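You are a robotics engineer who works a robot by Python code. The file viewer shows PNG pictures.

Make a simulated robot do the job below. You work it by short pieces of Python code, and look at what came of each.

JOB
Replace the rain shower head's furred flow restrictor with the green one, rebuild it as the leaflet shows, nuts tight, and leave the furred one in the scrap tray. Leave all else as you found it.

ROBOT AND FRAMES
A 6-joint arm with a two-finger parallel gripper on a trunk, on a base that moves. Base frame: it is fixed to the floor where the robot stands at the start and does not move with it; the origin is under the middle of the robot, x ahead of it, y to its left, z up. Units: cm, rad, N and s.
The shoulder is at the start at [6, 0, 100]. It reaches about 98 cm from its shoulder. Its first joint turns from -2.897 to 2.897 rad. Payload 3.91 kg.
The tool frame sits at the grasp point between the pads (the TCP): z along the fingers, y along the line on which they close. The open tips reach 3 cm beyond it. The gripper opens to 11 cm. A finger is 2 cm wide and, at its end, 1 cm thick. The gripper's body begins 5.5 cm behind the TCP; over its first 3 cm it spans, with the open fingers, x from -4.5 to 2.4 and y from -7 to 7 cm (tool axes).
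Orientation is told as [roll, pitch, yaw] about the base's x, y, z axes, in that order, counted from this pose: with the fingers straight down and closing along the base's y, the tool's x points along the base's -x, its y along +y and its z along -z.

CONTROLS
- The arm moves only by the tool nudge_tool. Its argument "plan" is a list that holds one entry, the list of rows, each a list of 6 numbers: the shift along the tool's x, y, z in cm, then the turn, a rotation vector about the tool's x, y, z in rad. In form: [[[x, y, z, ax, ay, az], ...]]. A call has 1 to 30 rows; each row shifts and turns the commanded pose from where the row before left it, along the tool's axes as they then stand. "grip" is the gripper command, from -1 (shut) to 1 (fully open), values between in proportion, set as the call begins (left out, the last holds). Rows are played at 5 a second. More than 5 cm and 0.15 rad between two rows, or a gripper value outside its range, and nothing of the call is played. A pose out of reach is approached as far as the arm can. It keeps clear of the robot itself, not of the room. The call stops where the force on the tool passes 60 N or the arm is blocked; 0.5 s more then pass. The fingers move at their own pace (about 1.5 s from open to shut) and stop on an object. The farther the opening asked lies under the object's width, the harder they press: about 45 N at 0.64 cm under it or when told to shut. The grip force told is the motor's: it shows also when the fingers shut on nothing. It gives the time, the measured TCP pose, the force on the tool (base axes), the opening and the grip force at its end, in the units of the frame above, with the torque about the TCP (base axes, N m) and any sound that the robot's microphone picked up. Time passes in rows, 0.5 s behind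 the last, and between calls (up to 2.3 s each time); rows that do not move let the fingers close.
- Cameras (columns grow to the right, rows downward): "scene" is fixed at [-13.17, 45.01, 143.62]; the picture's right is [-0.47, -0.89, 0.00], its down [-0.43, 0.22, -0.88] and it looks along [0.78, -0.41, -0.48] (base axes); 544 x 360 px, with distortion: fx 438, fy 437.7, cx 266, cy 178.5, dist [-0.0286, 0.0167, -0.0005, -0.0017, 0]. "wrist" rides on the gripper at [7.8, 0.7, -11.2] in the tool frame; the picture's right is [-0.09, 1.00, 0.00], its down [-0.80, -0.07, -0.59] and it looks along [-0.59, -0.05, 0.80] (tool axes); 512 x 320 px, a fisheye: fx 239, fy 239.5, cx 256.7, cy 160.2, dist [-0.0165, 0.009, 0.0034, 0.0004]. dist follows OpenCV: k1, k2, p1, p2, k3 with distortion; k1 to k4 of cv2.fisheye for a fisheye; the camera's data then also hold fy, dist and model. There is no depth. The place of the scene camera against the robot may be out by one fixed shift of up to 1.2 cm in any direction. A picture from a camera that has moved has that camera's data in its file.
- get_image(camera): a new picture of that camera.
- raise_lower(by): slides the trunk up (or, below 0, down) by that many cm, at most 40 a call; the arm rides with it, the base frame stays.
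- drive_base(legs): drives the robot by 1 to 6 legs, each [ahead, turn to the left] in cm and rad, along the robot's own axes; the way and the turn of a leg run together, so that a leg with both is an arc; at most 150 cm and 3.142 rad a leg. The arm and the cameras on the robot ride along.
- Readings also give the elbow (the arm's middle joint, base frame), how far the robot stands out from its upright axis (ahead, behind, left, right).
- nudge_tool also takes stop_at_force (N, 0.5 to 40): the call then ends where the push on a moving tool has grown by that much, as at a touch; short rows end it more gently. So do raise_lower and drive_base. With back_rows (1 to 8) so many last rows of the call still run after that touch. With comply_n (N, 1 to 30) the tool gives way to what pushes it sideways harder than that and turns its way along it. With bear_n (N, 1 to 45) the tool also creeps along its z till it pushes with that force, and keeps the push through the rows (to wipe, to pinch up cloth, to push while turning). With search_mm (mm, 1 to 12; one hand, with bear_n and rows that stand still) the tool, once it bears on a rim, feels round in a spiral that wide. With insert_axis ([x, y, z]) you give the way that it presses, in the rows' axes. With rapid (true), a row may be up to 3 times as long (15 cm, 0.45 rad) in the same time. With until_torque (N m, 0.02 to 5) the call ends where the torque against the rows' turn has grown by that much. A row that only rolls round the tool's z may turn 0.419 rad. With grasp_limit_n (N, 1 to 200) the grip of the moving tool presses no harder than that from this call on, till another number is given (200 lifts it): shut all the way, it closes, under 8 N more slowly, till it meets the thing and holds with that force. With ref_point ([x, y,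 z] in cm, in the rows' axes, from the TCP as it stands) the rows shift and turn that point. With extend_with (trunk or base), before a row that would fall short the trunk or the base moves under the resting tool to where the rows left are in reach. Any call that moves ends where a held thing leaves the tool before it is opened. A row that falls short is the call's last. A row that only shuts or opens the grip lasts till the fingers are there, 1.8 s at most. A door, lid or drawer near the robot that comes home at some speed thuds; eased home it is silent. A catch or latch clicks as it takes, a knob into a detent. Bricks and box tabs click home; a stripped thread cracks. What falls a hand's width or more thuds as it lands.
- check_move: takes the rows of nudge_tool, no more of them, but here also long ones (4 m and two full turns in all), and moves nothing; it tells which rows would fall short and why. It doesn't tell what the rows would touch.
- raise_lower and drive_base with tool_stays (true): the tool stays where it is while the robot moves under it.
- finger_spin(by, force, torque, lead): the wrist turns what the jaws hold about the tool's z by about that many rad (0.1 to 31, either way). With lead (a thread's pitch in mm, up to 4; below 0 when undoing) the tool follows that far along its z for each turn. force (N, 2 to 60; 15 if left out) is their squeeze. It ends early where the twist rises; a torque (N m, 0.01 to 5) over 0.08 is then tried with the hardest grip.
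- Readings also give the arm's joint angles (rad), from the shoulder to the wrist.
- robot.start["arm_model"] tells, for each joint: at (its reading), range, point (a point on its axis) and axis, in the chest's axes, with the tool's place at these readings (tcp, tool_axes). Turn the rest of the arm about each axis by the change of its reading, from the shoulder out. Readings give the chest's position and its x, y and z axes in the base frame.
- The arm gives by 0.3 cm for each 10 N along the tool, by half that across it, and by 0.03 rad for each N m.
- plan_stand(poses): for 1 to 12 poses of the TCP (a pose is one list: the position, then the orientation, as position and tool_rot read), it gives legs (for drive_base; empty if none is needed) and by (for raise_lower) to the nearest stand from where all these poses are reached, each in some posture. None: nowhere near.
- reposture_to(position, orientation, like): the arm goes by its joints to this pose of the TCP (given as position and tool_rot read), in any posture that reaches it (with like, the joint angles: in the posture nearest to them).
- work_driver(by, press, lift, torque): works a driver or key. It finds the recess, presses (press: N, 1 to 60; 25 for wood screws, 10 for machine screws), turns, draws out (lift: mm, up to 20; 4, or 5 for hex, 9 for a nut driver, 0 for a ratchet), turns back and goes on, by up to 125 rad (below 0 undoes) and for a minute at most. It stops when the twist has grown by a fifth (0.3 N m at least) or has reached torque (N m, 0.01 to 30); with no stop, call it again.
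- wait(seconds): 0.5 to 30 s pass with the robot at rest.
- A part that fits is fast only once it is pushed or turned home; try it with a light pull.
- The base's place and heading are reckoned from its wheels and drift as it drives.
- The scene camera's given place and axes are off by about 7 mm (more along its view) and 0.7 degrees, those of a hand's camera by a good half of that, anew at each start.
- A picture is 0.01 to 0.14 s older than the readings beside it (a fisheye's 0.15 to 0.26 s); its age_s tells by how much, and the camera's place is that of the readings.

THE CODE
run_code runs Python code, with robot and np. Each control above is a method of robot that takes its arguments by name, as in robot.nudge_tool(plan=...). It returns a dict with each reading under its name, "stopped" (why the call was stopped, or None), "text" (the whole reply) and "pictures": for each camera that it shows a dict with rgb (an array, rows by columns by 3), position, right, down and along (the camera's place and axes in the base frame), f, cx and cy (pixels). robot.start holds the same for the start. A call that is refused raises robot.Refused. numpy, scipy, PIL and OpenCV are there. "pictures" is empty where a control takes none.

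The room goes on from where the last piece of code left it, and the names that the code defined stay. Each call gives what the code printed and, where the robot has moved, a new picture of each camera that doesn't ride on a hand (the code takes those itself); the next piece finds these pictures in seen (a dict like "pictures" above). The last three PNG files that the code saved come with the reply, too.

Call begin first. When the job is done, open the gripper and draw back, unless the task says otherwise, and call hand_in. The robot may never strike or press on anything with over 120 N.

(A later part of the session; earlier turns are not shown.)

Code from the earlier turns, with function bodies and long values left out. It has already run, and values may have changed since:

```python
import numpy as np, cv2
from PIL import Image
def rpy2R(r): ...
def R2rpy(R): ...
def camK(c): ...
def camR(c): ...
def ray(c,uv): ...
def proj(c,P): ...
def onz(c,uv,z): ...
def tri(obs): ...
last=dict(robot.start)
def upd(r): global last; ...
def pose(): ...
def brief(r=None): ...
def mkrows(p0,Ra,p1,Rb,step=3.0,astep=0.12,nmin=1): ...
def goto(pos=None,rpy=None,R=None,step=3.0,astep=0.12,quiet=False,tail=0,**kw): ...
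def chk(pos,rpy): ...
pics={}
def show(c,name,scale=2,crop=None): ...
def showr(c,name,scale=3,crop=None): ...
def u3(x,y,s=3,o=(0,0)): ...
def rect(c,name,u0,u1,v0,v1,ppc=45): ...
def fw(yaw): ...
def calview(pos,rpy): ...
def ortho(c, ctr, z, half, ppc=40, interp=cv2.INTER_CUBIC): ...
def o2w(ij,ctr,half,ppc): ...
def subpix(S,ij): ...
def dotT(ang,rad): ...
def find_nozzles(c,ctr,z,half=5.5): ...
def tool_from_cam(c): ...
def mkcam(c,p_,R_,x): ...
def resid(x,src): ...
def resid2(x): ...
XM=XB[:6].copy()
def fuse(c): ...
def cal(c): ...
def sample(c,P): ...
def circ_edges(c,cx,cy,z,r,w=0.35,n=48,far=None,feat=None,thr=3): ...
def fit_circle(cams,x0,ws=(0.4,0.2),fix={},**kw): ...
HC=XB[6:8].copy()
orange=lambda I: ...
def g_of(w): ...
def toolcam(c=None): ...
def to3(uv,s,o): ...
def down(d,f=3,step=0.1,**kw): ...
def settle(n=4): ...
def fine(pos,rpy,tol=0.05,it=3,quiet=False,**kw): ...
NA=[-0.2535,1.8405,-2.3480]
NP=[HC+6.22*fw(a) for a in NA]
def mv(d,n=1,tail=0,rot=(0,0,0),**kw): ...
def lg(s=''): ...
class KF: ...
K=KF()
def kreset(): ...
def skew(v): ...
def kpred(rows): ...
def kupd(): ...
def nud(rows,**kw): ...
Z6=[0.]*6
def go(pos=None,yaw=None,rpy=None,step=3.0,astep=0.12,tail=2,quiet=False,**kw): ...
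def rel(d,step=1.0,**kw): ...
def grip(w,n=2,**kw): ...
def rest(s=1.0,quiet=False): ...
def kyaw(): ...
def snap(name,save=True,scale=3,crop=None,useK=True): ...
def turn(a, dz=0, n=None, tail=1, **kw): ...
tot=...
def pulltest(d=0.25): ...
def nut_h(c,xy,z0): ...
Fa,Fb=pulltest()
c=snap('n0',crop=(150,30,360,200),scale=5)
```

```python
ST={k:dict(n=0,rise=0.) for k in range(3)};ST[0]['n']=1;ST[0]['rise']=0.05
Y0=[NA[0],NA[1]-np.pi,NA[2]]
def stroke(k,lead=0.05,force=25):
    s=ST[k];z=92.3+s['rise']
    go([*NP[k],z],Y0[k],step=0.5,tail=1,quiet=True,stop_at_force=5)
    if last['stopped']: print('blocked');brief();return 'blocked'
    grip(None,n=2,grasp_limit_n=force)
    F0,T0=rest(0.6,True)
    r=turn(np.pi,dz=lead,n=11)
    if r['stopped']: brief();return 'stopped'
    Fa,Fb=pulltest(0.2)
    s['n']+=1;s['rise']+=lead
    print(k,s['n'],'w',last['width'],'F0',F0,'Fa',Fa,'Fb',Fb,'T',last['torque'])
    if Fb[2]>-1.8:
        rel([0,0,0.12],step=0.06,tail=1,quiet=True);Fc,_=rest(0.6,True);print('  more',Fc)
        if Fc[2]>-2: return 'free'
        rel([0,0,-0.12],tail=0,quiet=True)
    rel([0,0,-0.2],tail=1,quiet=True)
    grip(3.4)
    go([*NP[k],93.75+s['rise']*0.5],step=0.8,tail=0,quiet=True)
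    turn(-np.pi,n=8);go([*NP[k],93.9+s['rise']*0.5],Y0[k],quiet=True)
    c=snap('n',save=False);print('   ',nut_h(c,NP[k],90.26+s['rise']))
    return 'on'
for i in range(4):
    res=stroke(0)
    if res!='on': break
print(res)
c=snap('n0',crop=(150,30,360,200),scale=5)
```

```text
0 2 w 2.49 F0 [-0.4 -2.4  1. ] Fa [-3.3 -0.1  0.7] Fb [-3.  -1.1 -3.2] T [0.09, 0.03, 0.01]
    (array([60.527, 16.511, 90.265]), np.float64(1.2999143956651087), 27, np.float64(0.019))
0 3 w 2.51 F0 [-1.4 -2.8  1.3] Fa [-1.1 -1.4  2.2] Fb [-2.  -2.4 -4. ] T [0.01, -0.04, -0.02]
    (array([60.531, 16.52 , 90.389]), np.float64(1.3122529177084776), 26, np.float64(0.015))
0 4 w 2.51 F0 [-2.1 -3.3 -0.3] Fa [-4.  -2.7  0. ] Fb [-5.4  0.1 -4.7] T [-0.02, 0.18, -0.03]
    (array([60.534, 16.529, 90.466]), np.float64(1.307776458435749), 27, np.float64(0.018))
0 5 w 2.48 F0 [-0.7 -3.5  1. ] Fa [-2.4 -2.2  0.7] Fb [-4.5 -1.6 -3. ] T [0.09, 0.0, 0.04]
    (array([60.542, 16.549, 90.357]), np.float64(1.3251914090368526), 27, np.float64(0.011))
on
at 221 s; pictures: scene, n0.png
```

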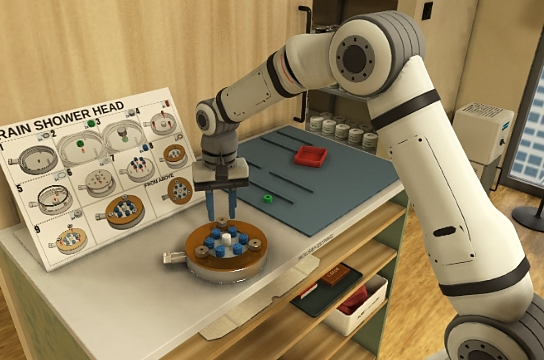

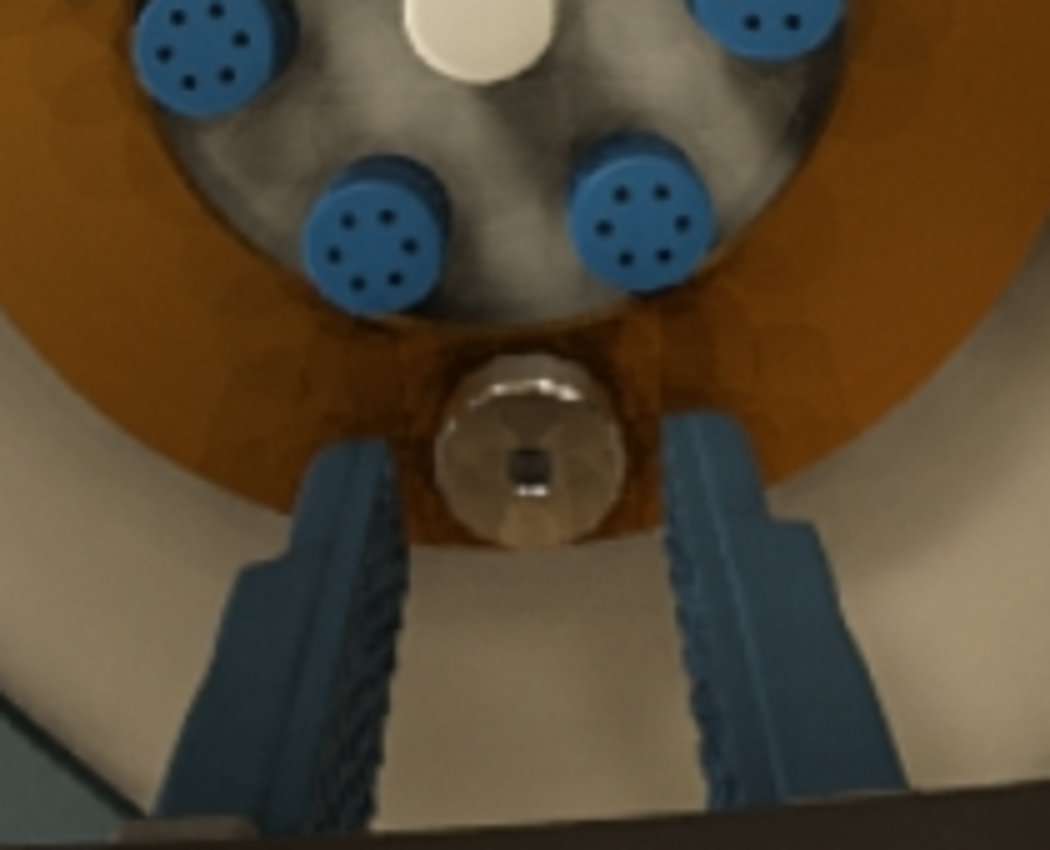

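```python
NP[0]=NP[0]+np.array([-0.04,-0.04])
for i in range(10):
    res=stroke(0)
    if res!='on': break
print(res,ST)
c=snap('n0',crop=(150,30,360,200),scale=5)
```

```text
0 6 w 2.49 F0 [-0.3  0.1  1. ] Fa [-3.4  2.   2.9] Fb [-0.4 -0.5 -1.6] T [0.02, -0.02, -0.02]
  more [-2.  -0.9 -4.9]
    (array([60.524, 16.572, 90.584]), np.float64(1.315413895110834), 26, np.float64(0.015))
0 7 w 2.49 F0 [0.2 2.  0.3] Fa [-2.9  0.5  0.7] Fb [-2.2  0.8 -2.8] T [0.11, 0.08, -0.02]
    (array([60.517, 16.552, 90.809]), np.float64(1.2861513749163598), 26, np.float64(0.012))
0 8 w 2.47 F0 [-0.6 -1.  -0.2] Fa [-2.2  3.3  0.1] Fb [-3.6  0.7 -3.6] T [0.03, 0.04, 0.01]
    (array([60.519, 16.558, 90.815]), np.float64(1.3027234170149347), 26, np.float64(0.017))
0 9 w 2.49 F0 [-0.8 -0.2  0.2] Fa [-1.1  0.1 -0.5] Fb [-3.8  1.3 -0.1] T [0.04, 0.07, 0.01]
  more [-2.5  0.8  0. ]
free {0: {'n': 9, 'rise': 0.44999999999999996}, 1: {'n': 0, 'rise': 0.0}, 2: {'n': 0, 'rise': 0.0}}
at 270 s; pictures: scene, n0.png
```

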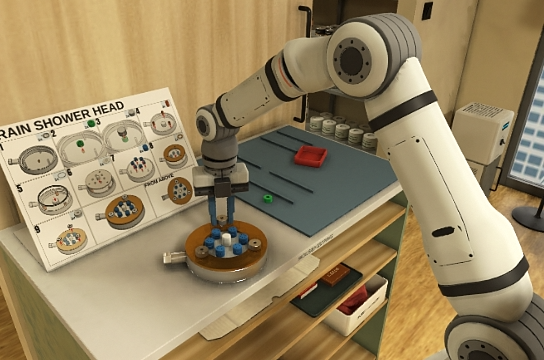

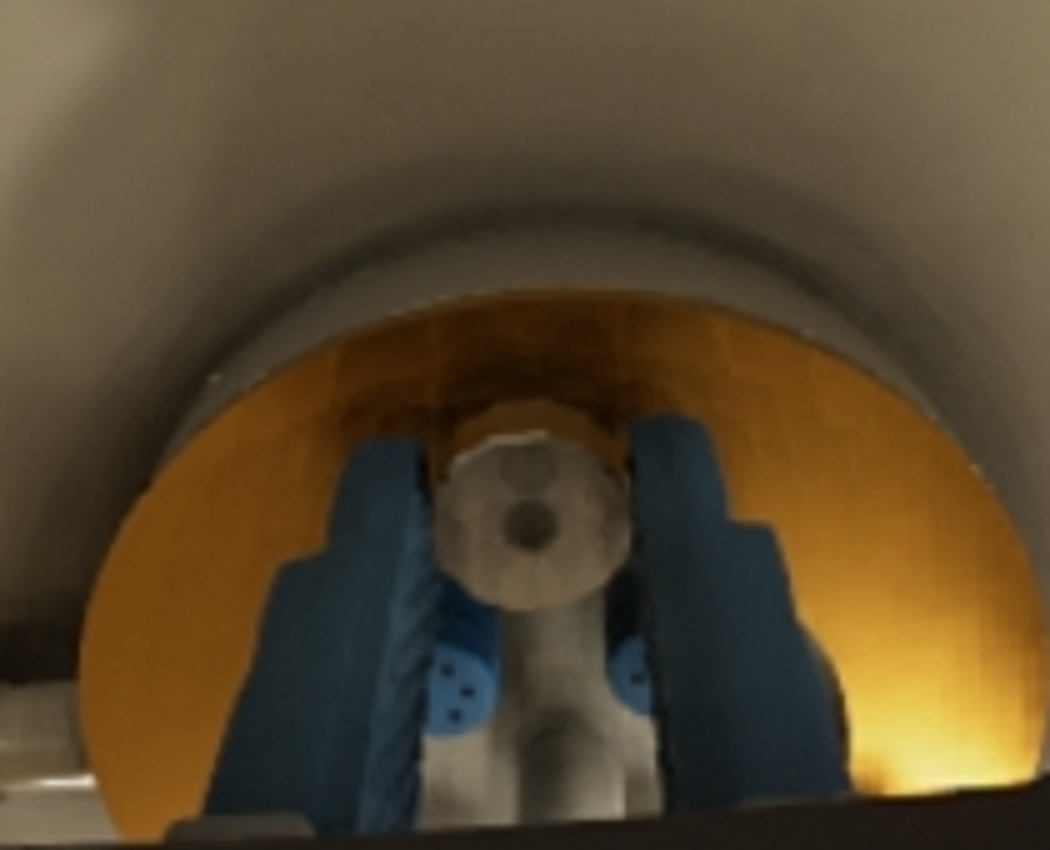

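```python
for i in range(4):
    rel([0,0,0.25],step=0.125,tail=1,stop_at_force=6,quiet=True);F,T=rest(0.6,True);print(K.p,F,T,last['stopped'])
rel([0,0,3],step=1)
c=snap('n0',crop=(150,30,360,200),scale=5)
SP=[np.array([58.0,-4.0]),np.array([59.6,-9.5]),np.array([61.2,-15.0])]
go([*SP[0],96],0.3,astep=0.14)
go([*SP[0],89.9],0.3,step=1.5)
def touch(d,f=2.5,step=0.06,quiet=False):
    r=go(K.p+np.array([0,0,-d]),step=step,tail=0,stop_at_force=f,quiet=True)
    if not quiet: brief()
    return bool(r['stopped'])
touch(1.0)
rest(0.6)
```

```text
[60.511 16.507 93.299] [-0.3 -1.2 -0.9] [ 0.01 -0.04  0.02] None
[60.515 16.498 93.542] [-0.2 -0.2 -0.3] [0.   0.01 0.  ] None
[60.516 16.5   93.778] [-0.3  0.6  0.2] [-0.03 -0.01 -0.01] None
[60.521 16.501 94.012] [-0.3 -0.5 -0.2] [ 0.    0.   -0.01] None
t 277.1 pos [60.54, 16.52, 96.96] rot [0.002, -0.003, 2.882] F [0.1, 0.1, -1.0] T [0.01, 0.0, 0.01] w 2.49 gf 24.6 stop None
t 281.4 pos [57.75, -4.14, 95.9] rot [-0.003, -0.005, 0.3] F [-0.2, -1.3, -1.3] T [-0.02, 0.02, -0.01] w 2.49 gf 24.4 stop None
t 283.0 pos [57.77, -3.97, 89.89] rot [-0.001, -0.007, 0.292] F [-0.5, 0.0, 0.4] T [-0.02, -0.01, -0.02] w 2.49 gf 23.9 stop None
t 286.3 pos [57.93, -4.06, 89.13] rot [-0.001, -0.007, 0.292] F [0.1, -0.4, 1.0] T [0.04, 0.03, 0.03] w 2.49 gf 24.2 stop stopped in row 14: the force on the tool changed by as much as was asked; the commanded pose now lies on the row's line, as far along as the tool got
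t 286.9 pos [57.94, -4.06, 89.13] rot [-0.001, -0.007, 0.294] F [-0.2, -0.1, 0.3] T [0.01, 0.01, -0.02] w 2.49 gf 24.6 stop None
at 287 s; pictures: scene, n0.png
```

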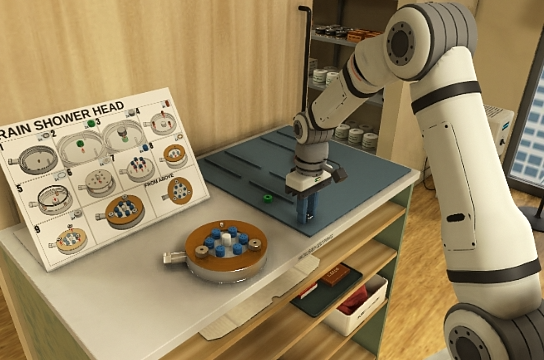

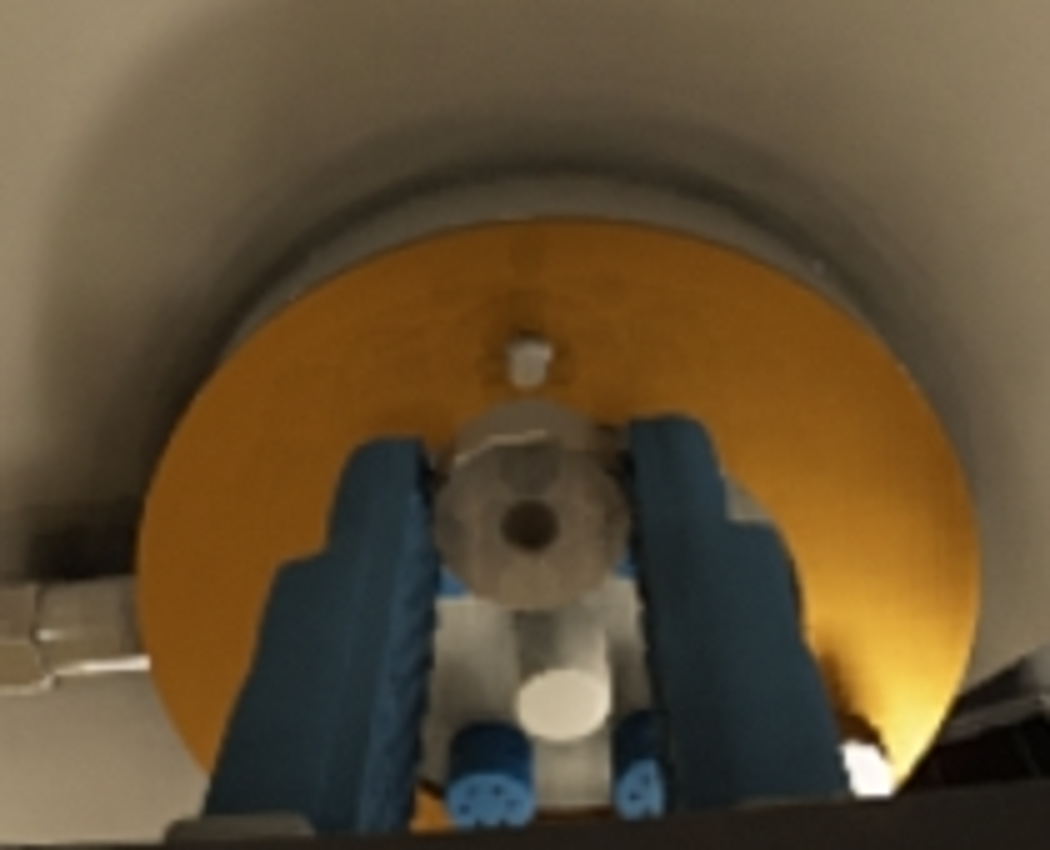

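```python
c=snap('held0',save=False)
SPk={0:K.p.copy()}
grip(3.6);rel([0,0,2.5],step=0.8,quiet=True)
c=snap('sp0',crop=(150,30,360,200),scale=3)
go([*SP[0],97],0.3,quiet=True)
go([*NP[1],97],Y0[1],quiet=True)
def aim_nut(k,yaw):
    es=[]
    for z in (95.0,94.4,93.9):
        go([*NP[k],z],yaw,step=1,quiet=True)
        c=snap('n',save=False)
        x,n,e=fit_circle([c],[*NP[k],90.26+ST[k]['rise'],1.335],ws=(0.3,0.2),feat=orange,far=1,fix={2:90.26+ST[k]['rise']})
        es.append(x[:2]-c['tcp'][0][:2]+K.p[:2]);print(x,n,e,es[-1]-NP[k])
    return np.mean(es,0)
print(aim_nut(1,Y0[1]));brief()
show(pics['n'],'n1',5,(150,30,360,200))
```

```text
[52.841 24.087 90.26   1.356] 15 0.018 [-0.009 -0.043]
[52.838 24.099 90.26   1.329] 17 0.009 [-0.021 -0.017]
[52.806 24.118 90.26   1.326] 20 0.024 [-0.038 -0.007]
[52.84  24.079]
t 295.9 pos [52.9, 24.24, 93.83] rot [0.006, 0.002, -1.295] F [0.1, 0.4, 1.2] T [0.02, 0.0, -0.02] w 3.61 gf 0.1 stop None
at 296 s; pictures: scene, sp0.png, n1.png
```

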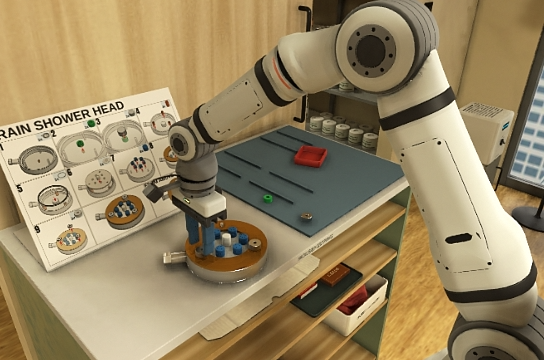

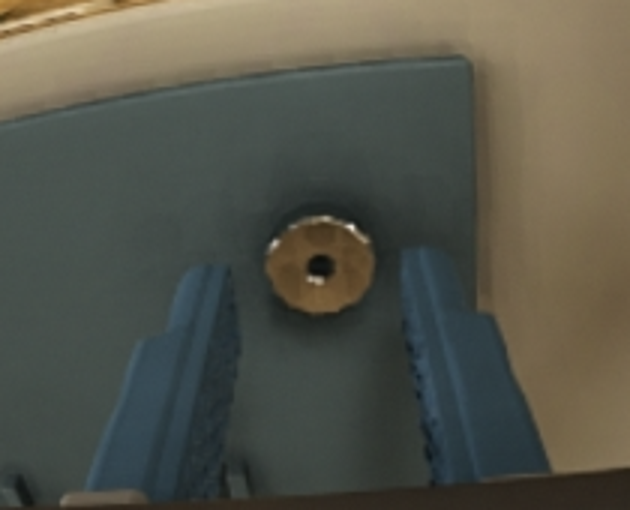

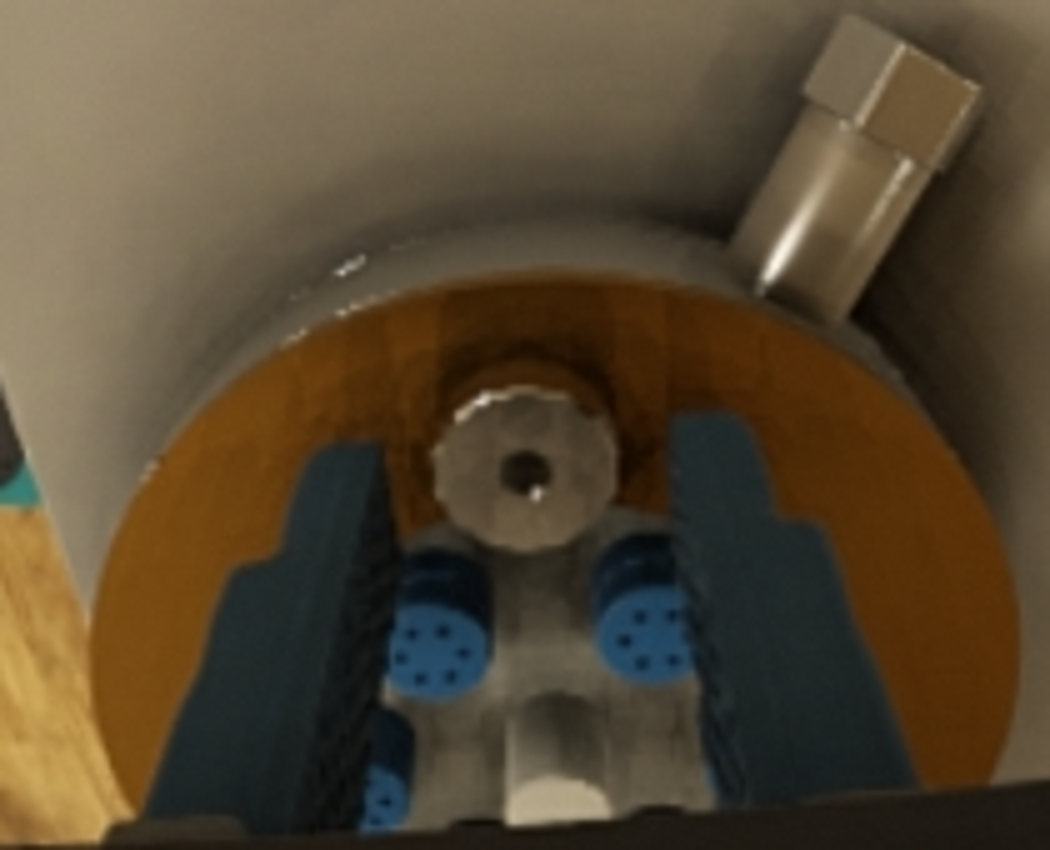

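```python
NP[1]=np.array([52.84,24.08])
def first_stroke(k):
    go([*NP[k],92.3],Y0[k],step=0.4,stop_at_force=5)
    if last['stopped']: return 'blocked'
    grip(None,n=3,grasp_limit_n=200);rest(1)
    tot=0;log=[]
    for a in [0.005]*6+[0.02]*6+[0.05]*8+[0.15]*4:
        r=turn(a,n=1,tail=0);tot+=a;log.append((round(tot,3),r['torque'][2]))
    print(log);brief()
    r=turn(np.pi-tot,dz=0.05);brief()
    ST[k]['n']=1;ST[k]['rise']=0.05
    grip(3.4)
    go([*NP[k],93.9],step=0.8,tail=0,quiet=True)
    turn(-np.pi,n=8);go([*NP[k],93.9],Y0[k])
    return 'on'
res=first_stroke(1)
for i in range(10):
    if res!='on': break
    res=stroke(1)
print(res,ST)
c=snap('n1',crop=(150,30,360,200),scale=5)
```

```text
t 297.3 pos [52.92, 24.01, 92.19] rot [0.006, 0.002, -1.295] F [0.1, 0.1, 0.4] T [0.01, 0.02, 0.01] w 3.61 gf 0.1 stop None
t 299.5 pos [52.93, 24.01, 92.32] rot [0.0, 0.0, -1.307] F [0.3, -0.2, 1.2] T [-0.08, 0.1, -0.04] w 2.37 gf 45.2 stop None
[(0.005, -0.11), (0.01, -0.12), (0.015, -0.12), (0.02, -0.07), (0.025, -0.11), (0.03, -0.07), (0.05, -0.11), (0.07, -0.11), (0.09, -0.11), (0.11, -0.1), (0.13, -0.1), (0.15, -0.13), (0.2, -0.13), (0.25, -0.08), (0.3, -0.08), (0.35, -0.1), (0.4, -0.1), (0.45, -0.13), (0.5, -0.07), (0.55, -0.09), (0.7, -0.07), (0.85, -0.08), (1.0, -0.05), (1.15, -0.04)]
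t 310.9 pos [52.95, 24.03, 92.33] rot [0.002, -0.001, -0.159] F [0.5, -0.3, 3.5] T [0.03, 0.04, -0.04] w 2.35 gf 44.8 stop None
t 312.7 pos [52.93, 24.06, 92.36] rot [0.002, -0.001, 1.841] F [-0.2, 0.7, 1.2] T [0.01, -0.01, -0.1] w 2.31 gf 44.6 stop None
t 316.9 pos [52.74, 24.07, 93.88] rot [-0.002, 0.001, -1.301] F [0.6, 0.3, -1.2] T [-0.04, -0.02, 0.02] w 3.42 gf 0.2 stop None
1 2 w 2.34 F0 [0.  0.  0.2] Fa [-0.6 -2.8  0.5] Fb [-0.7 -0.2 -2.8] T [0.01, -0.02, 0.03]
    (array([52.85 , 24.082, 90.453]), np.float64(1.2877273769094162), 26, np.float64(0.016))
1 3 w 2.33 F0 [-0.9 -0.7  1.4] Fa [ 2.4 -1.9 -0.1] Fb [-0.4 -0.9 -5.1] T [0.01, -0.06, 0.03]
    (array([52.891, 24.089, 90.45 ]), np.float64(1.275238353387632), 26, np.float64(0.016))
1 4 w 2.35 F0 [-0.3 -0.5  0. ] Fa [ 1.3 -0.6  3.2] Fb [-1.1 -0.1 -2.9] T [-0.04, -0.01, 0.02]
    (array([52.879, 24.087, 90.597]), np.float64(1.2894502767868352), 26, np.float64(0.011))
1 5 w 2.34 F0 [0.3 0.4 0.5] Fa [-0.4  3.8  1.2] Fb [-0.8 -0.2 -5.2] T [0.0, 0.04, 0.01]
    (array([52.809, 24.075, 90.746]), np.float64(1.2662848960186297), 26, np.float64(0.011))
1 6 w 2.35 F0 [-2.6 -2.7 -0.4] Fa [ 0.2 -3.7  0.8] Fb [-0.3 -4.6 -4.6] T [0.0, -0.04, -0.03]
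    (array([52.865, 24.084, 90.742]), np.float64(1.2740866785682903), 26, np.float64(0.015))
1 7 w 2.29 F0 [-0.7  0.2  0. ] Fa [ 0.6 -7.1  0.5] Fb [ 0.2 -6.2 -1.7] T [-0.09, 0.0, -0.01]
  more [ 1.4 -4.  -6.2]
    (array([52.855, 24.083, 90.715]), np.float64(1.277024144059667), 26, np.float64(0.016))
1 8 w 2.32 F0 [1.1 2.8 0.3] Fa [-0.4 -1.8  1.8] Fb [ 0.9 -4.8 -1.3] T [-0.1, -0.03, 0.0]
  more [ 0.7 -3.7 -0.5]
free {0: {'n': 9, 'rise': 0.44999999999999996}, 1: {'n': 8, 'rise': 0.39999999999999997}, 2: {'n': 0, 'rise': 0.0}}
at 404 s; pictures: scene, n1.png
```

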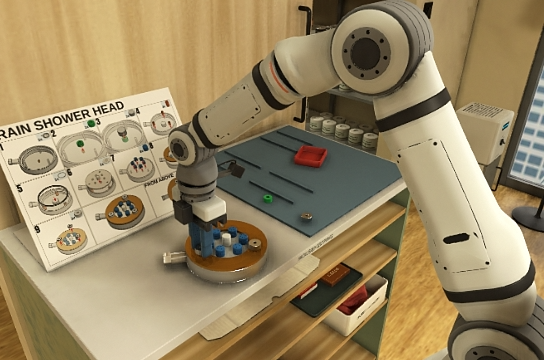

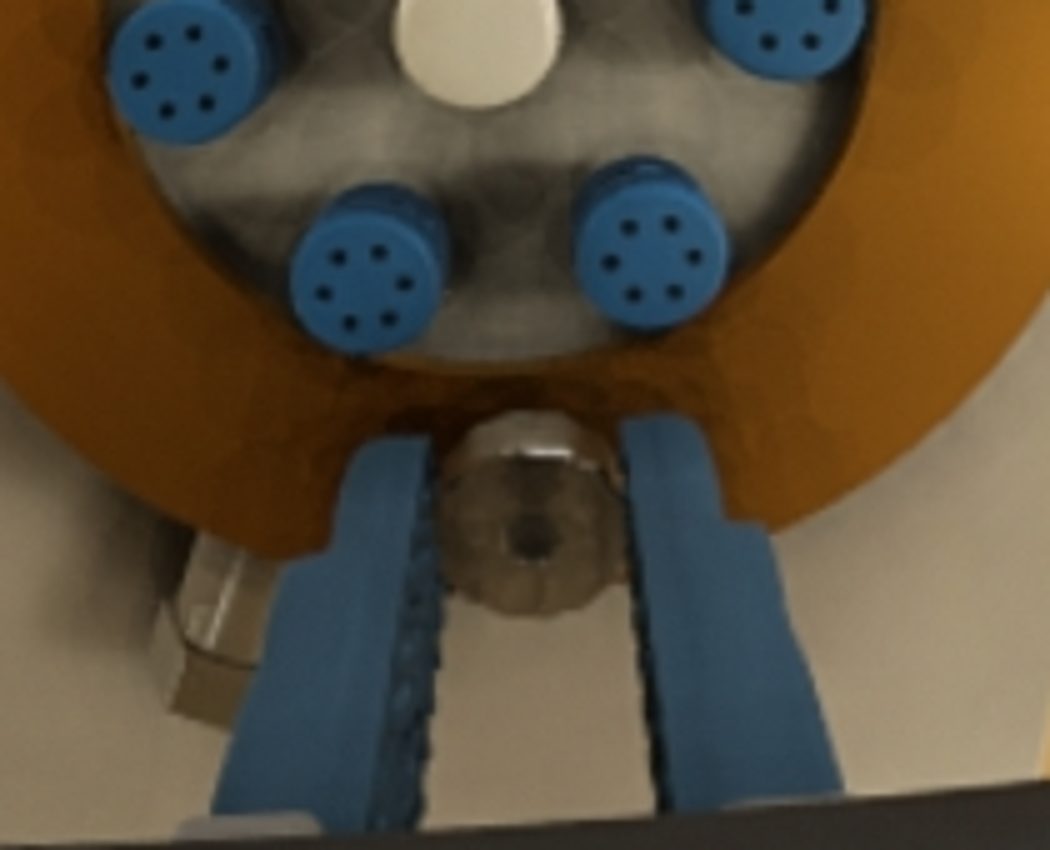

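```python
def park(k):
    for i in range(4):
        rel([0,0,0.25],step=0.125,tail=1,stop_at_force=6,quiet=True);F,T=rest(0.6,True);print(K.p,F,T,last['stopped'])
        if last['stopped'] or F[2]<-3: return False
    rel([0,0,3],step=1,quiet=True)
    snap('lift%d'%k,crop=(150,30,360,200),scale=3)
    go([*SP[k],96],0.3,astep=0.14,quiet=True)
    go([*SP[k],89.9],0.3,step=1.5,quiet=True)
    if not touch(1.0): return False
    rest(0.6);snap('held%d'%k,save=False);SPk[k]=K.p.copy()
    grip(3.6);rel([0,0,2.5],step=0.8,quiet=True)
    snap('sp%d'%k,crop=(100,30,410,200),scale=3)
    go([*SP[k],97],0.3,quiet=True)
    return True
if park(1):
    go([*NP[2],97],Y0[2],quiet=True)
    print(aim_nut(2,Y0[2]));brief()
    show(pics['n'],'n2',4,(150,30,360,200))
```

```text
[52.846 24.077 93.25 ] [ 1.  -4.7 -2.1] [-0.15 -0.02 -0.01] None
[52.845 24.084 93.485] [-0.1 -0.2 -0.8] [-0.01  0.02  0.01] None
[52.826 24.086 93.733] [0.  0.3 0.6] [0.01 0.04 0.02] None
[52.826 24.091 93.973] [-0.5 -0.3 -0.8] [0.02 0.02 0.04] None
t 417.9 pos [59.6, -9.55, 89.23] rot [0.006, -0.002, 0.295] F [-1.1, -0.7, 0.6] T [-0.02, 0.02, -0.02] w 2.32 gf 24.4 stop stopped in row 12: the force on the tool changed by as much as was asked; the commanded pose now lies on the row's line, as far along as the tool got
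t 418.5 pos [59.6, -9.54, 89.23] rot [0.006, -0.002, 0.295] F [0.7, -0.7, 0.8] T [-0.01, 0.0, 0.02] w 2.32 gf 24.4 stop None
[50.202 13.635 90.26   1.318] 26 0.016 [ 0.023 -0.099]
[50.127 13.545 90.26   1.309] 26 0.018 [-0.036 -0.144]
[50.154 13.627 90.26   1.333] 26 0.014 [-0.04  -0.075]
[50.14  13.566]
t 429.5 pos [50.31, 13.74, 94.05] rot [0.004, 0.002, -2.351] F [0.7, -0.4, -0.2] T [-0.02, 0.0, -0.01] w 3.63 gf 0.0 stop None
at 430 s; pictures: scene, lift1.png, sp1.png, n2.png
```

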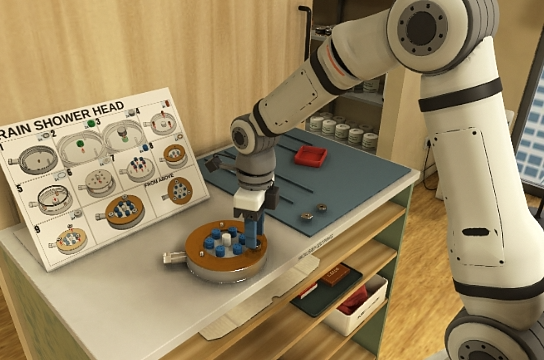

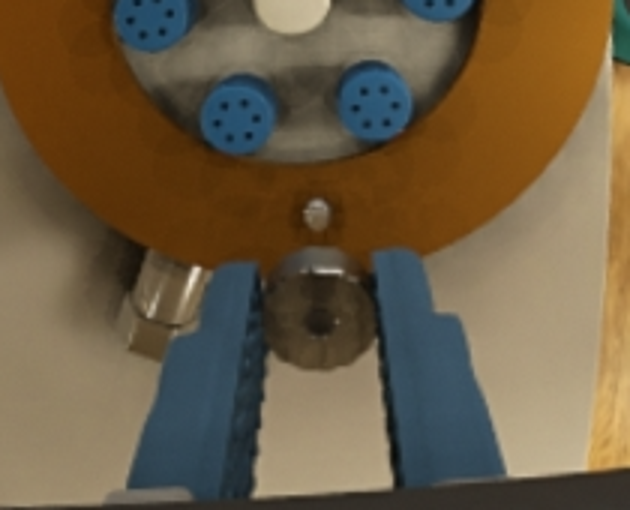

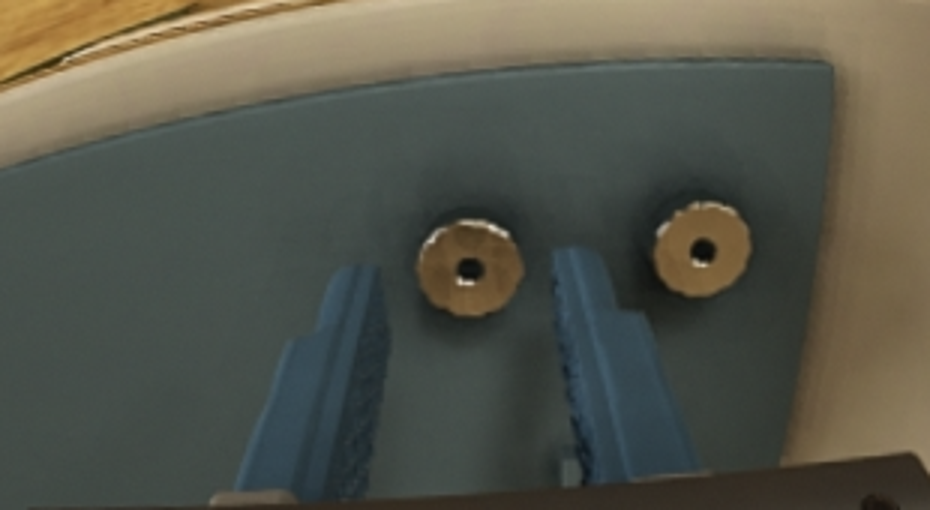

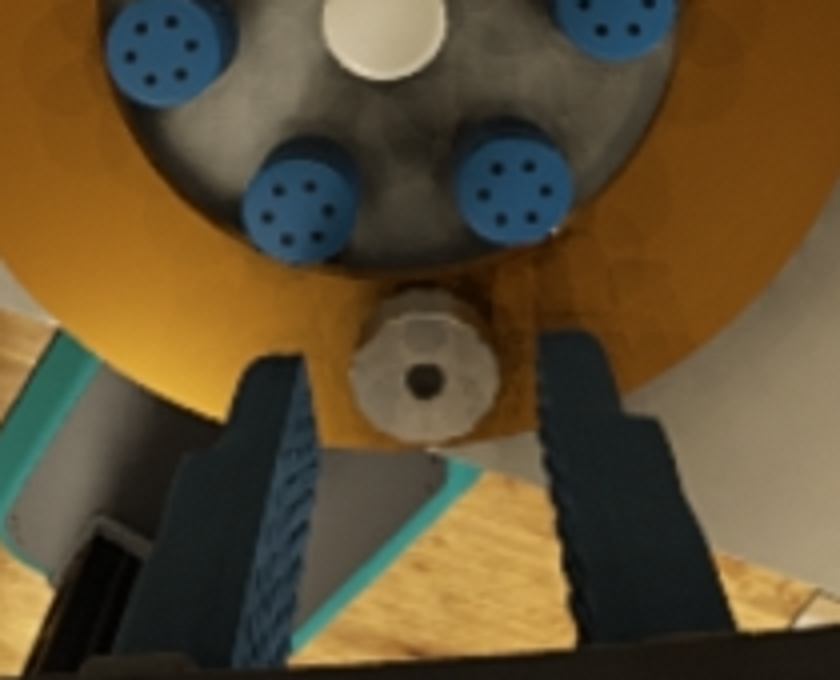

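```python
NP[2]=np.array([50.15,13.61])
res=first_stroke(2)
for i in range(10):
    if res!='on': break
    res=stroke(2)
print(res,ST)
c=snap('n2',crop=(150,30,360,200),scale=4)
```

```text
t 431.1 pos [50.41, 13.68, 92.25] rot [0.004, 0.002, -2.351] F [-0.2, 0.5, 0.1] T [0.01, -0.02, -0.02] w 3.63 gf 0.0 stop None
t 433.3 pos [50.12, 13.73, 92.35] rot [0.004, 0.0, -2.35] F [-2.4, 1.6, 0.1] T [-0.04, 0.01, 0.04] w 2.41 gf 44.8 stop None
[(0.005, 0.06), (0.01, 0.02), (0.015, 0.06), (0.02, 0.01), (0.025, 0.06), (0.03, 0.06), (0.05, 0.1), (0.07, 0.04), (0.09, -0.07), (0.11, -0.08), (0.13, -0.1), (0.15, -0.07), (0.2, -0.08), (0.25, -0.13), (0.3, -0.12), (0.35, -0.05), (0.4, -0.09), (0.45, -0.09), (0.5, -0.07), (0.55, -0.08), (0.7, -0.13), (0.85, -0.07), (1.0, -0.1), (1.15, -0.04)]
t 444.3 pos [50.19, 13.67, 92.18] rot [0.001, 0.002, -1.207] F [-3.5, 1.6, 0.4] T [0.0, -0.02, -0.04] w 2.29 gf 45.3 stop None
t 446.0 pos [50.09, 13.65, 92.27] rot [0.004, 0.004, 0.785] F [-4.2, -1.4, 0.4] T [0.02, 0.0, 0.0] w 2.29 gf 45.1 stop None
t 450.8 pos [50.29, 13.59, 94.01] rot [0.005, 0.001, -2.351] F [-0.2, 0.6, -0.6] T [0.0, -0.02, 0.02] w 3.39 gf 0.1 stop None
2 2 w 2.32 F0 [-0.9 -0.7  0.7] Fa [0.8 2.3 0.4] Fb [-1.2  4.7 -1.3] T [0.03, -0.05, -0.02]
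  more [-1.3  4.6 -3.9]
    (array([50.149, 13.611, 90.46 ]), np.float64(1.2710173798519206), 26, np.float64(0.012))
2 3 w 2.33 F0 [-2.6  1.   0.6] Fa [1.  3.  2.9] Fb [ 1.   2.9 -2.1] T [0.07, -0.06, 0.02]
    (array([50.14 , 13.622, 90.537]), np.float64(1.2591925498085044), 27, np.float64(0.018))
2 4 w 2.32 F0 [-2.8  1.3 -0.1] Fa [1.2 2.8 0.3] Fb [ 3.6  5.4 -4.5] T [-0.02, -0.03, -0.04]
    (array([50.107, 13.662, 90.718]), np.float64(1.2285869702323742), 26, np.float64(0.01))
2 5 w 2.32 F0 [ 0.1 -0.7  0.5] Fa [-0.7 -0.2  1. ] Fb [-1.2 -0.4 -5.5] T [-0.02, -0.04, 0.03]
    (array([50.149, 13.611, 90.746]), np.float64(1.229345110689366), 26, np.float64(0.017))
2 6 w 2.32 F0 [-2.4  4.2  1.1] Fa [-1.6  1.7  2.9] Fb [-1.4  1.  -4.8] T [0.01, -0.02, 0.02]
    (array([50.148, 13.613, 90.855]), np.float64(1.2201129433333298), 26, np.float64(0.017))
2 7 w 2.33 F0 [-1.9  1.6  0.4] Fa [-0.2  1.1  0.3] Fb [-2.1  2.2 -4.2] T [0.05, -0.04, 0.04]
    (array([50.156, 13.603, 90.839]), np.float64(1.2393616197747206), 26, np.float64(0.017))
2 8 w 2.36 F0 [-3.4  2.   0.6] Fa [1.4 2.6 4. ] Fb [-0.6  4.4 -4. ] T [0.05, -0.05, 0.0]
    (array([50.156, 13.603, 90.812]), np.float64(1.251318255711973), 26, np.float64(0.016))
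2 9 w 2.33 F0 [-0.6 -0.5  0.9] Fa [0.1 1.2 1.6] Fb [ 0.4  0.4 -0.6] T [-0.01, 0.01, 0.02]
  more [ 0.5  0.6 -0.6]
free {0: {'n': 9, 'rise': 0.44999999999999996}, 1: {'n': 8, 'rise': 0.39999999999999997}, 2: {'n': 9, 'rise': 0.44999999999999996}}
at 550 s; pictures: scene, n2.png
```

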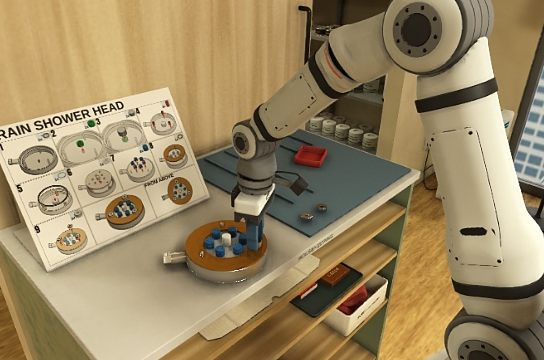

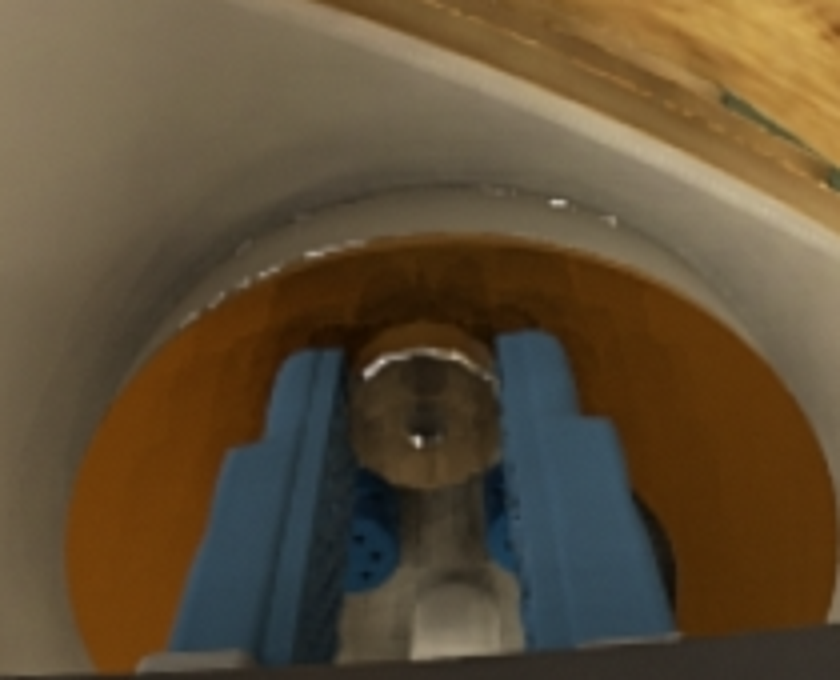

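```python
if park(2):
    V2=[]
    for yaw,d,z in [(0.27,0.0,96.5),(1.3,0,96.5),(-0.8,0,96.5),(0.27,-0.5,98)]:
        go([*(HC+d*fw(yaw)),z+0.5],yaw,quiet=True,grip=1);go([*(HC+d*fw(yaw)),z],yaw,quiet=True)
        V2.append(snap('r',save=False))
    brief()
    print('ring outer',fit_circle(V2,[*HC,88.76,8.5],ws=(0.4,0.2),feat=lambda I:-orange(I),far=1))
    print('knob',fit_circle(V2,[*HC,90.62,0.89],ws=(0.4,0.2),feat=lambda I:-I.mean(-1),far=1))
    Image.fromarray(np.hstack([ortho(V2[i],HC,88.76,9.5,42) for i in (0,1)])).save('m.png')
```

```text
[50.145 13.611 93.267] [-1.5  0.1 -1. ] [-0.01  0.   -0.01] None
[50.151 13.615 93.507] [ 0.   0.5 -0.7] [ 0.   -0.03  0.01] None
[50.152 13.618 93.744] [ 0.3  0.  -0.9] [-0.01 -0.01  0.  ] None
[50.163 13.615 93.989] [ 0.4  0.6 -1. ] [-0.01  0.02 -0.01] None
t 564.2 pos [61.16, -15.0, 89.09] rot [-0.003, -0.002, 0.301] F [0.3, 0.1, 2.0] T [0.02, 0.01, 0.04] w 2.33 gf 21.4 stop stopped in row 12: the force on the tool changed by as much as was asked; the commanded pose now lies on the row's line, as far along as the tool got
t 564.8 pos [61.18, -15.06, 89.15] rot [-0.003, -0.002, 0.301] F [-0.1, -1.0, 1.0] T [0.01, 0.02, 0.03] w 2.33 gf 20.9 stop None
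t 582.5 pos [54.02, 18.04, 97.93] rot [0.003, 0.001, 0.272] F [-0.2, 0.4, -0.5] T [0.01, 0.02, 0.02] w 11.04 gf 0.1 stop None
ring outer (array([54.537, 18.169, 88.719,  8.541]), 175, np.float64(0.027))
knob (array([54.518, 18.148, 90.592,  0.895]), 104, np.float64(0.021))
at 583 s; pictures: scene, lift2.png, sp2.png, m.png
```

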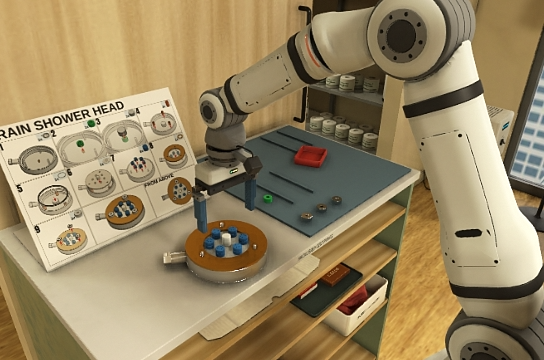

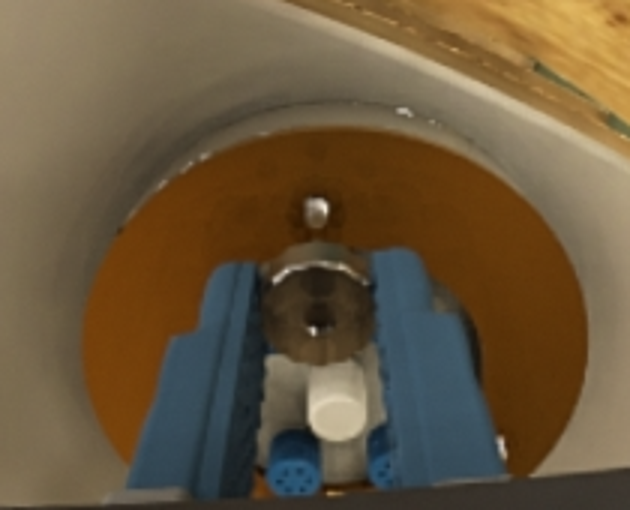

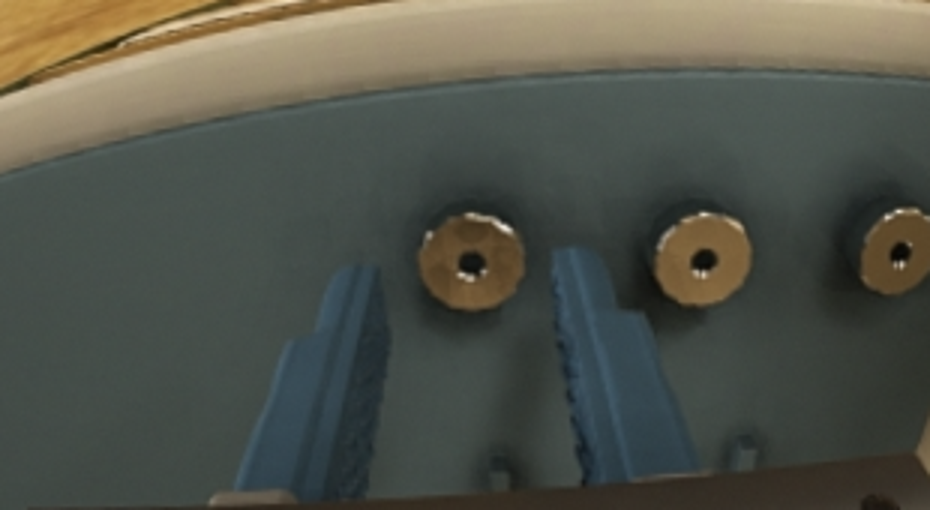

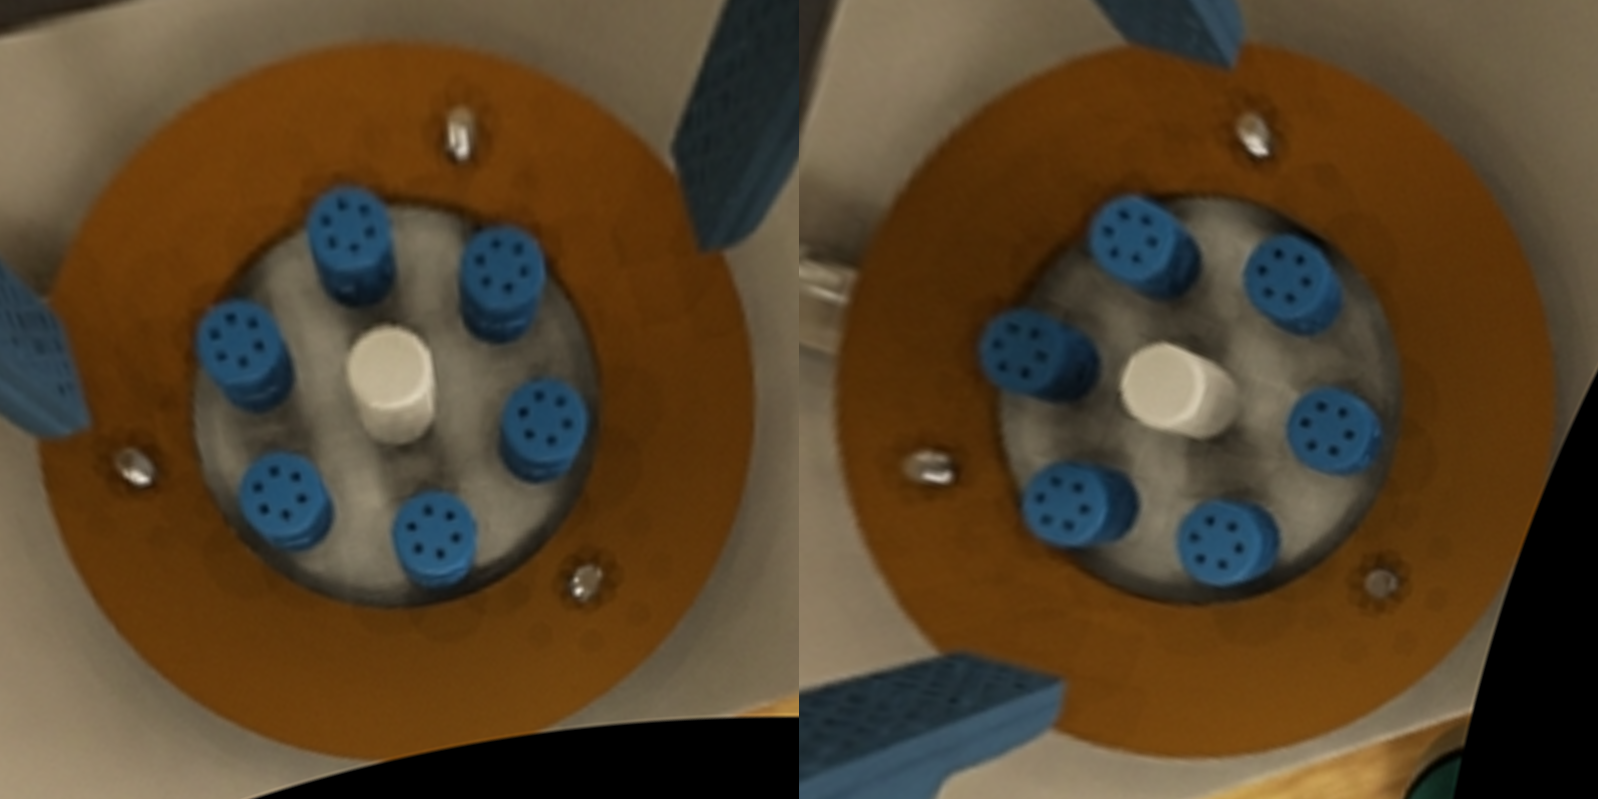

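```python
YP=-0.2535
grip(2.5)
es=[]
for z in (96,95.2,94.4):
    go([*HC,z],YP,step=1,quiet=True)
    c=snap('k',save=False)
    x,n,e=fit_circle([c],[*HC,90.62,0.89],ws=(0.3,0.2),feat=lambda I:-I.mean(-1),far=1,fix={2:90.62})
    es.append(x[:2]-c['tcp'][0][:2]+K.p[:2]);print(x,n,e,es[-1]-HC)
KP=0.5*np.mean(es,0)+0.5*HC;print(KP)
go([*KP,92.1],YP,step=0.3,stop_at_force=3)
rest(1)
c=snap('k0',crop=(110,0,400,200),scale=4)
```

```text
[54.477 18.139 90.62   0.89 ] 26 0.011 [-0.001  0.026]
[54.548 18.117 90.62   0.886] 26 0.009 [ 0.043 -0.01 ]
[54.506 18.055 90.62   0.898] 26 0.009 [ 0.007 -0.029]
[54.528 18.104]
t 591.9 pos [54.46, 18.07, 91.93] rot [-0.001, 0.001, -0.257] F [0.2, -1.0, 0.1] T [0.0, 0.0, 0.01] w 2.47 gf 0.1 stop None
t 592.9 pos [54.46, 18.07, 91.94] rot [-0.001, 0.001, -0.257] F [-0.6, -0.3, -1.0] T [0.01, -0.02, 0.01] w 2.47 gf 0.0 stop None
at 593 s; pictures: scene, k0.png
```

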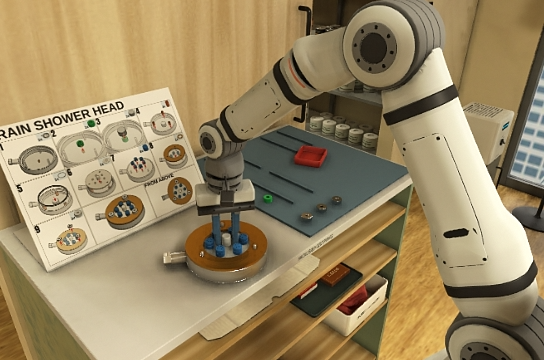

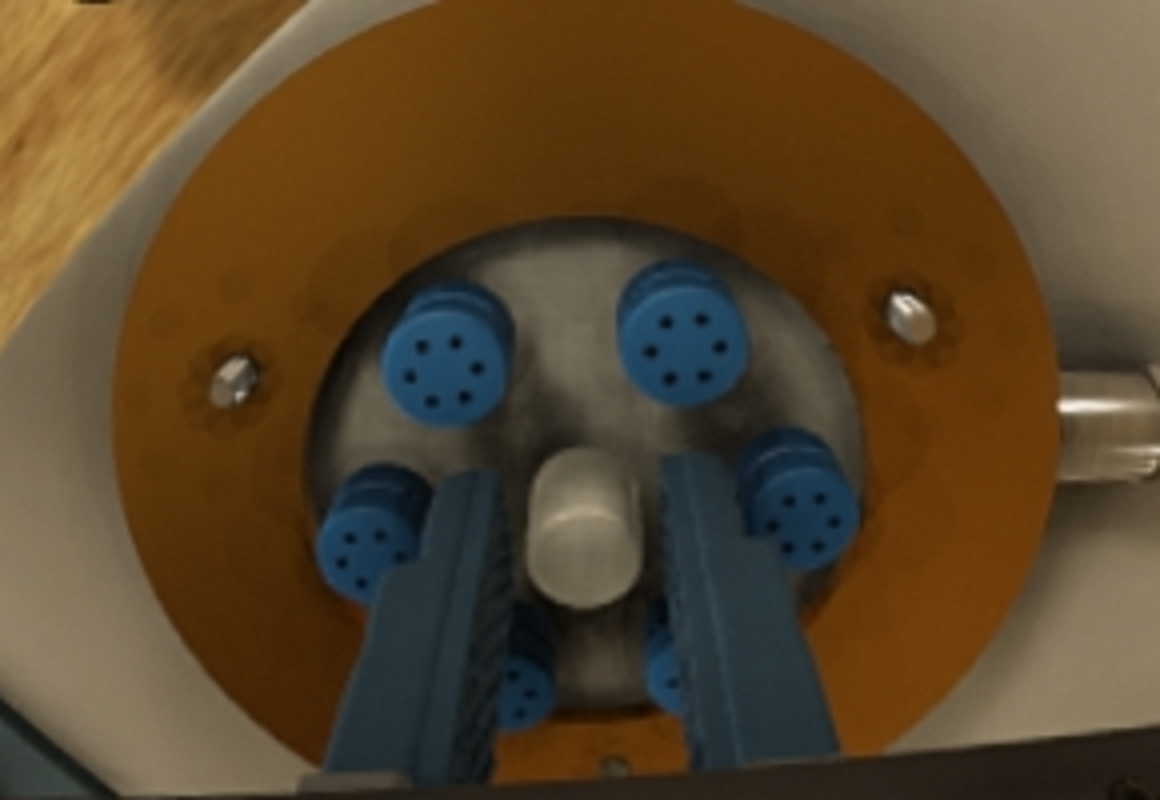

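```python
grip(None,n=3,grasp_limit_n=200);rest(1)
KG=(K.p.copy(),K.R.copy())
c=snap('k1',save=False)
for i in range(8):
    rel([0,0,0.2],step=0.1,tail=1,stop_at_force=10,quiet=True);F,T=rest(0.6,True);print(K.p,F,T,last['width'],last['stopped'])
    if last['stopped'] or F[2]<-12: break
c=snap('k2',crop=(110,0,400,200),scale=4)
```

```text
t 595.1 pos [54.47, 18.07, 91.91] rot [-0.001, 0.001, -0.255] F [0.6, -0.7, -0.4] T [0.02, -0.08, -0.01] w 1.68 gf 44.3 stop None
[54.522 18.101 92.285] [ 0.   0.2 -5.7] [-0.02 -0.15  0.08] 1.68 None
[54.523 18.101 92.482] [ 0.2  0.3 -7.2] [-0.01  0.02 -0.02] 1.68 None
[54.523 18.1   92.681] [ 0.3  0.1 -7.9] [-0.02  0.02  0.03] 1.68 None
[54.524 18.101 92.88 ] [ 1.2  0.7 -7.5] [0.01 0.02 0.01] 1.68 None
[54.524 18.1   93.076] [-0.8  0.2 -7.2] [-0.04 -0.03 -0.06] 1.68 None
[54.525 18.101 93.274] [ 0.   0.3 -7.5] [0.   0.01 0.02] 1.68 None
[54.525 18.1   93.47 ] [ 0.2  0.5 -6.8] [-0.01 -0.01  0.  ] 1.68 None
[54.526 18.1   93.67 ] [-0.6 -0.9 -7.5] [-0.01 -0.01 -0.02] 1.68 None
at 608 s; pictures: scene, k2.png
```

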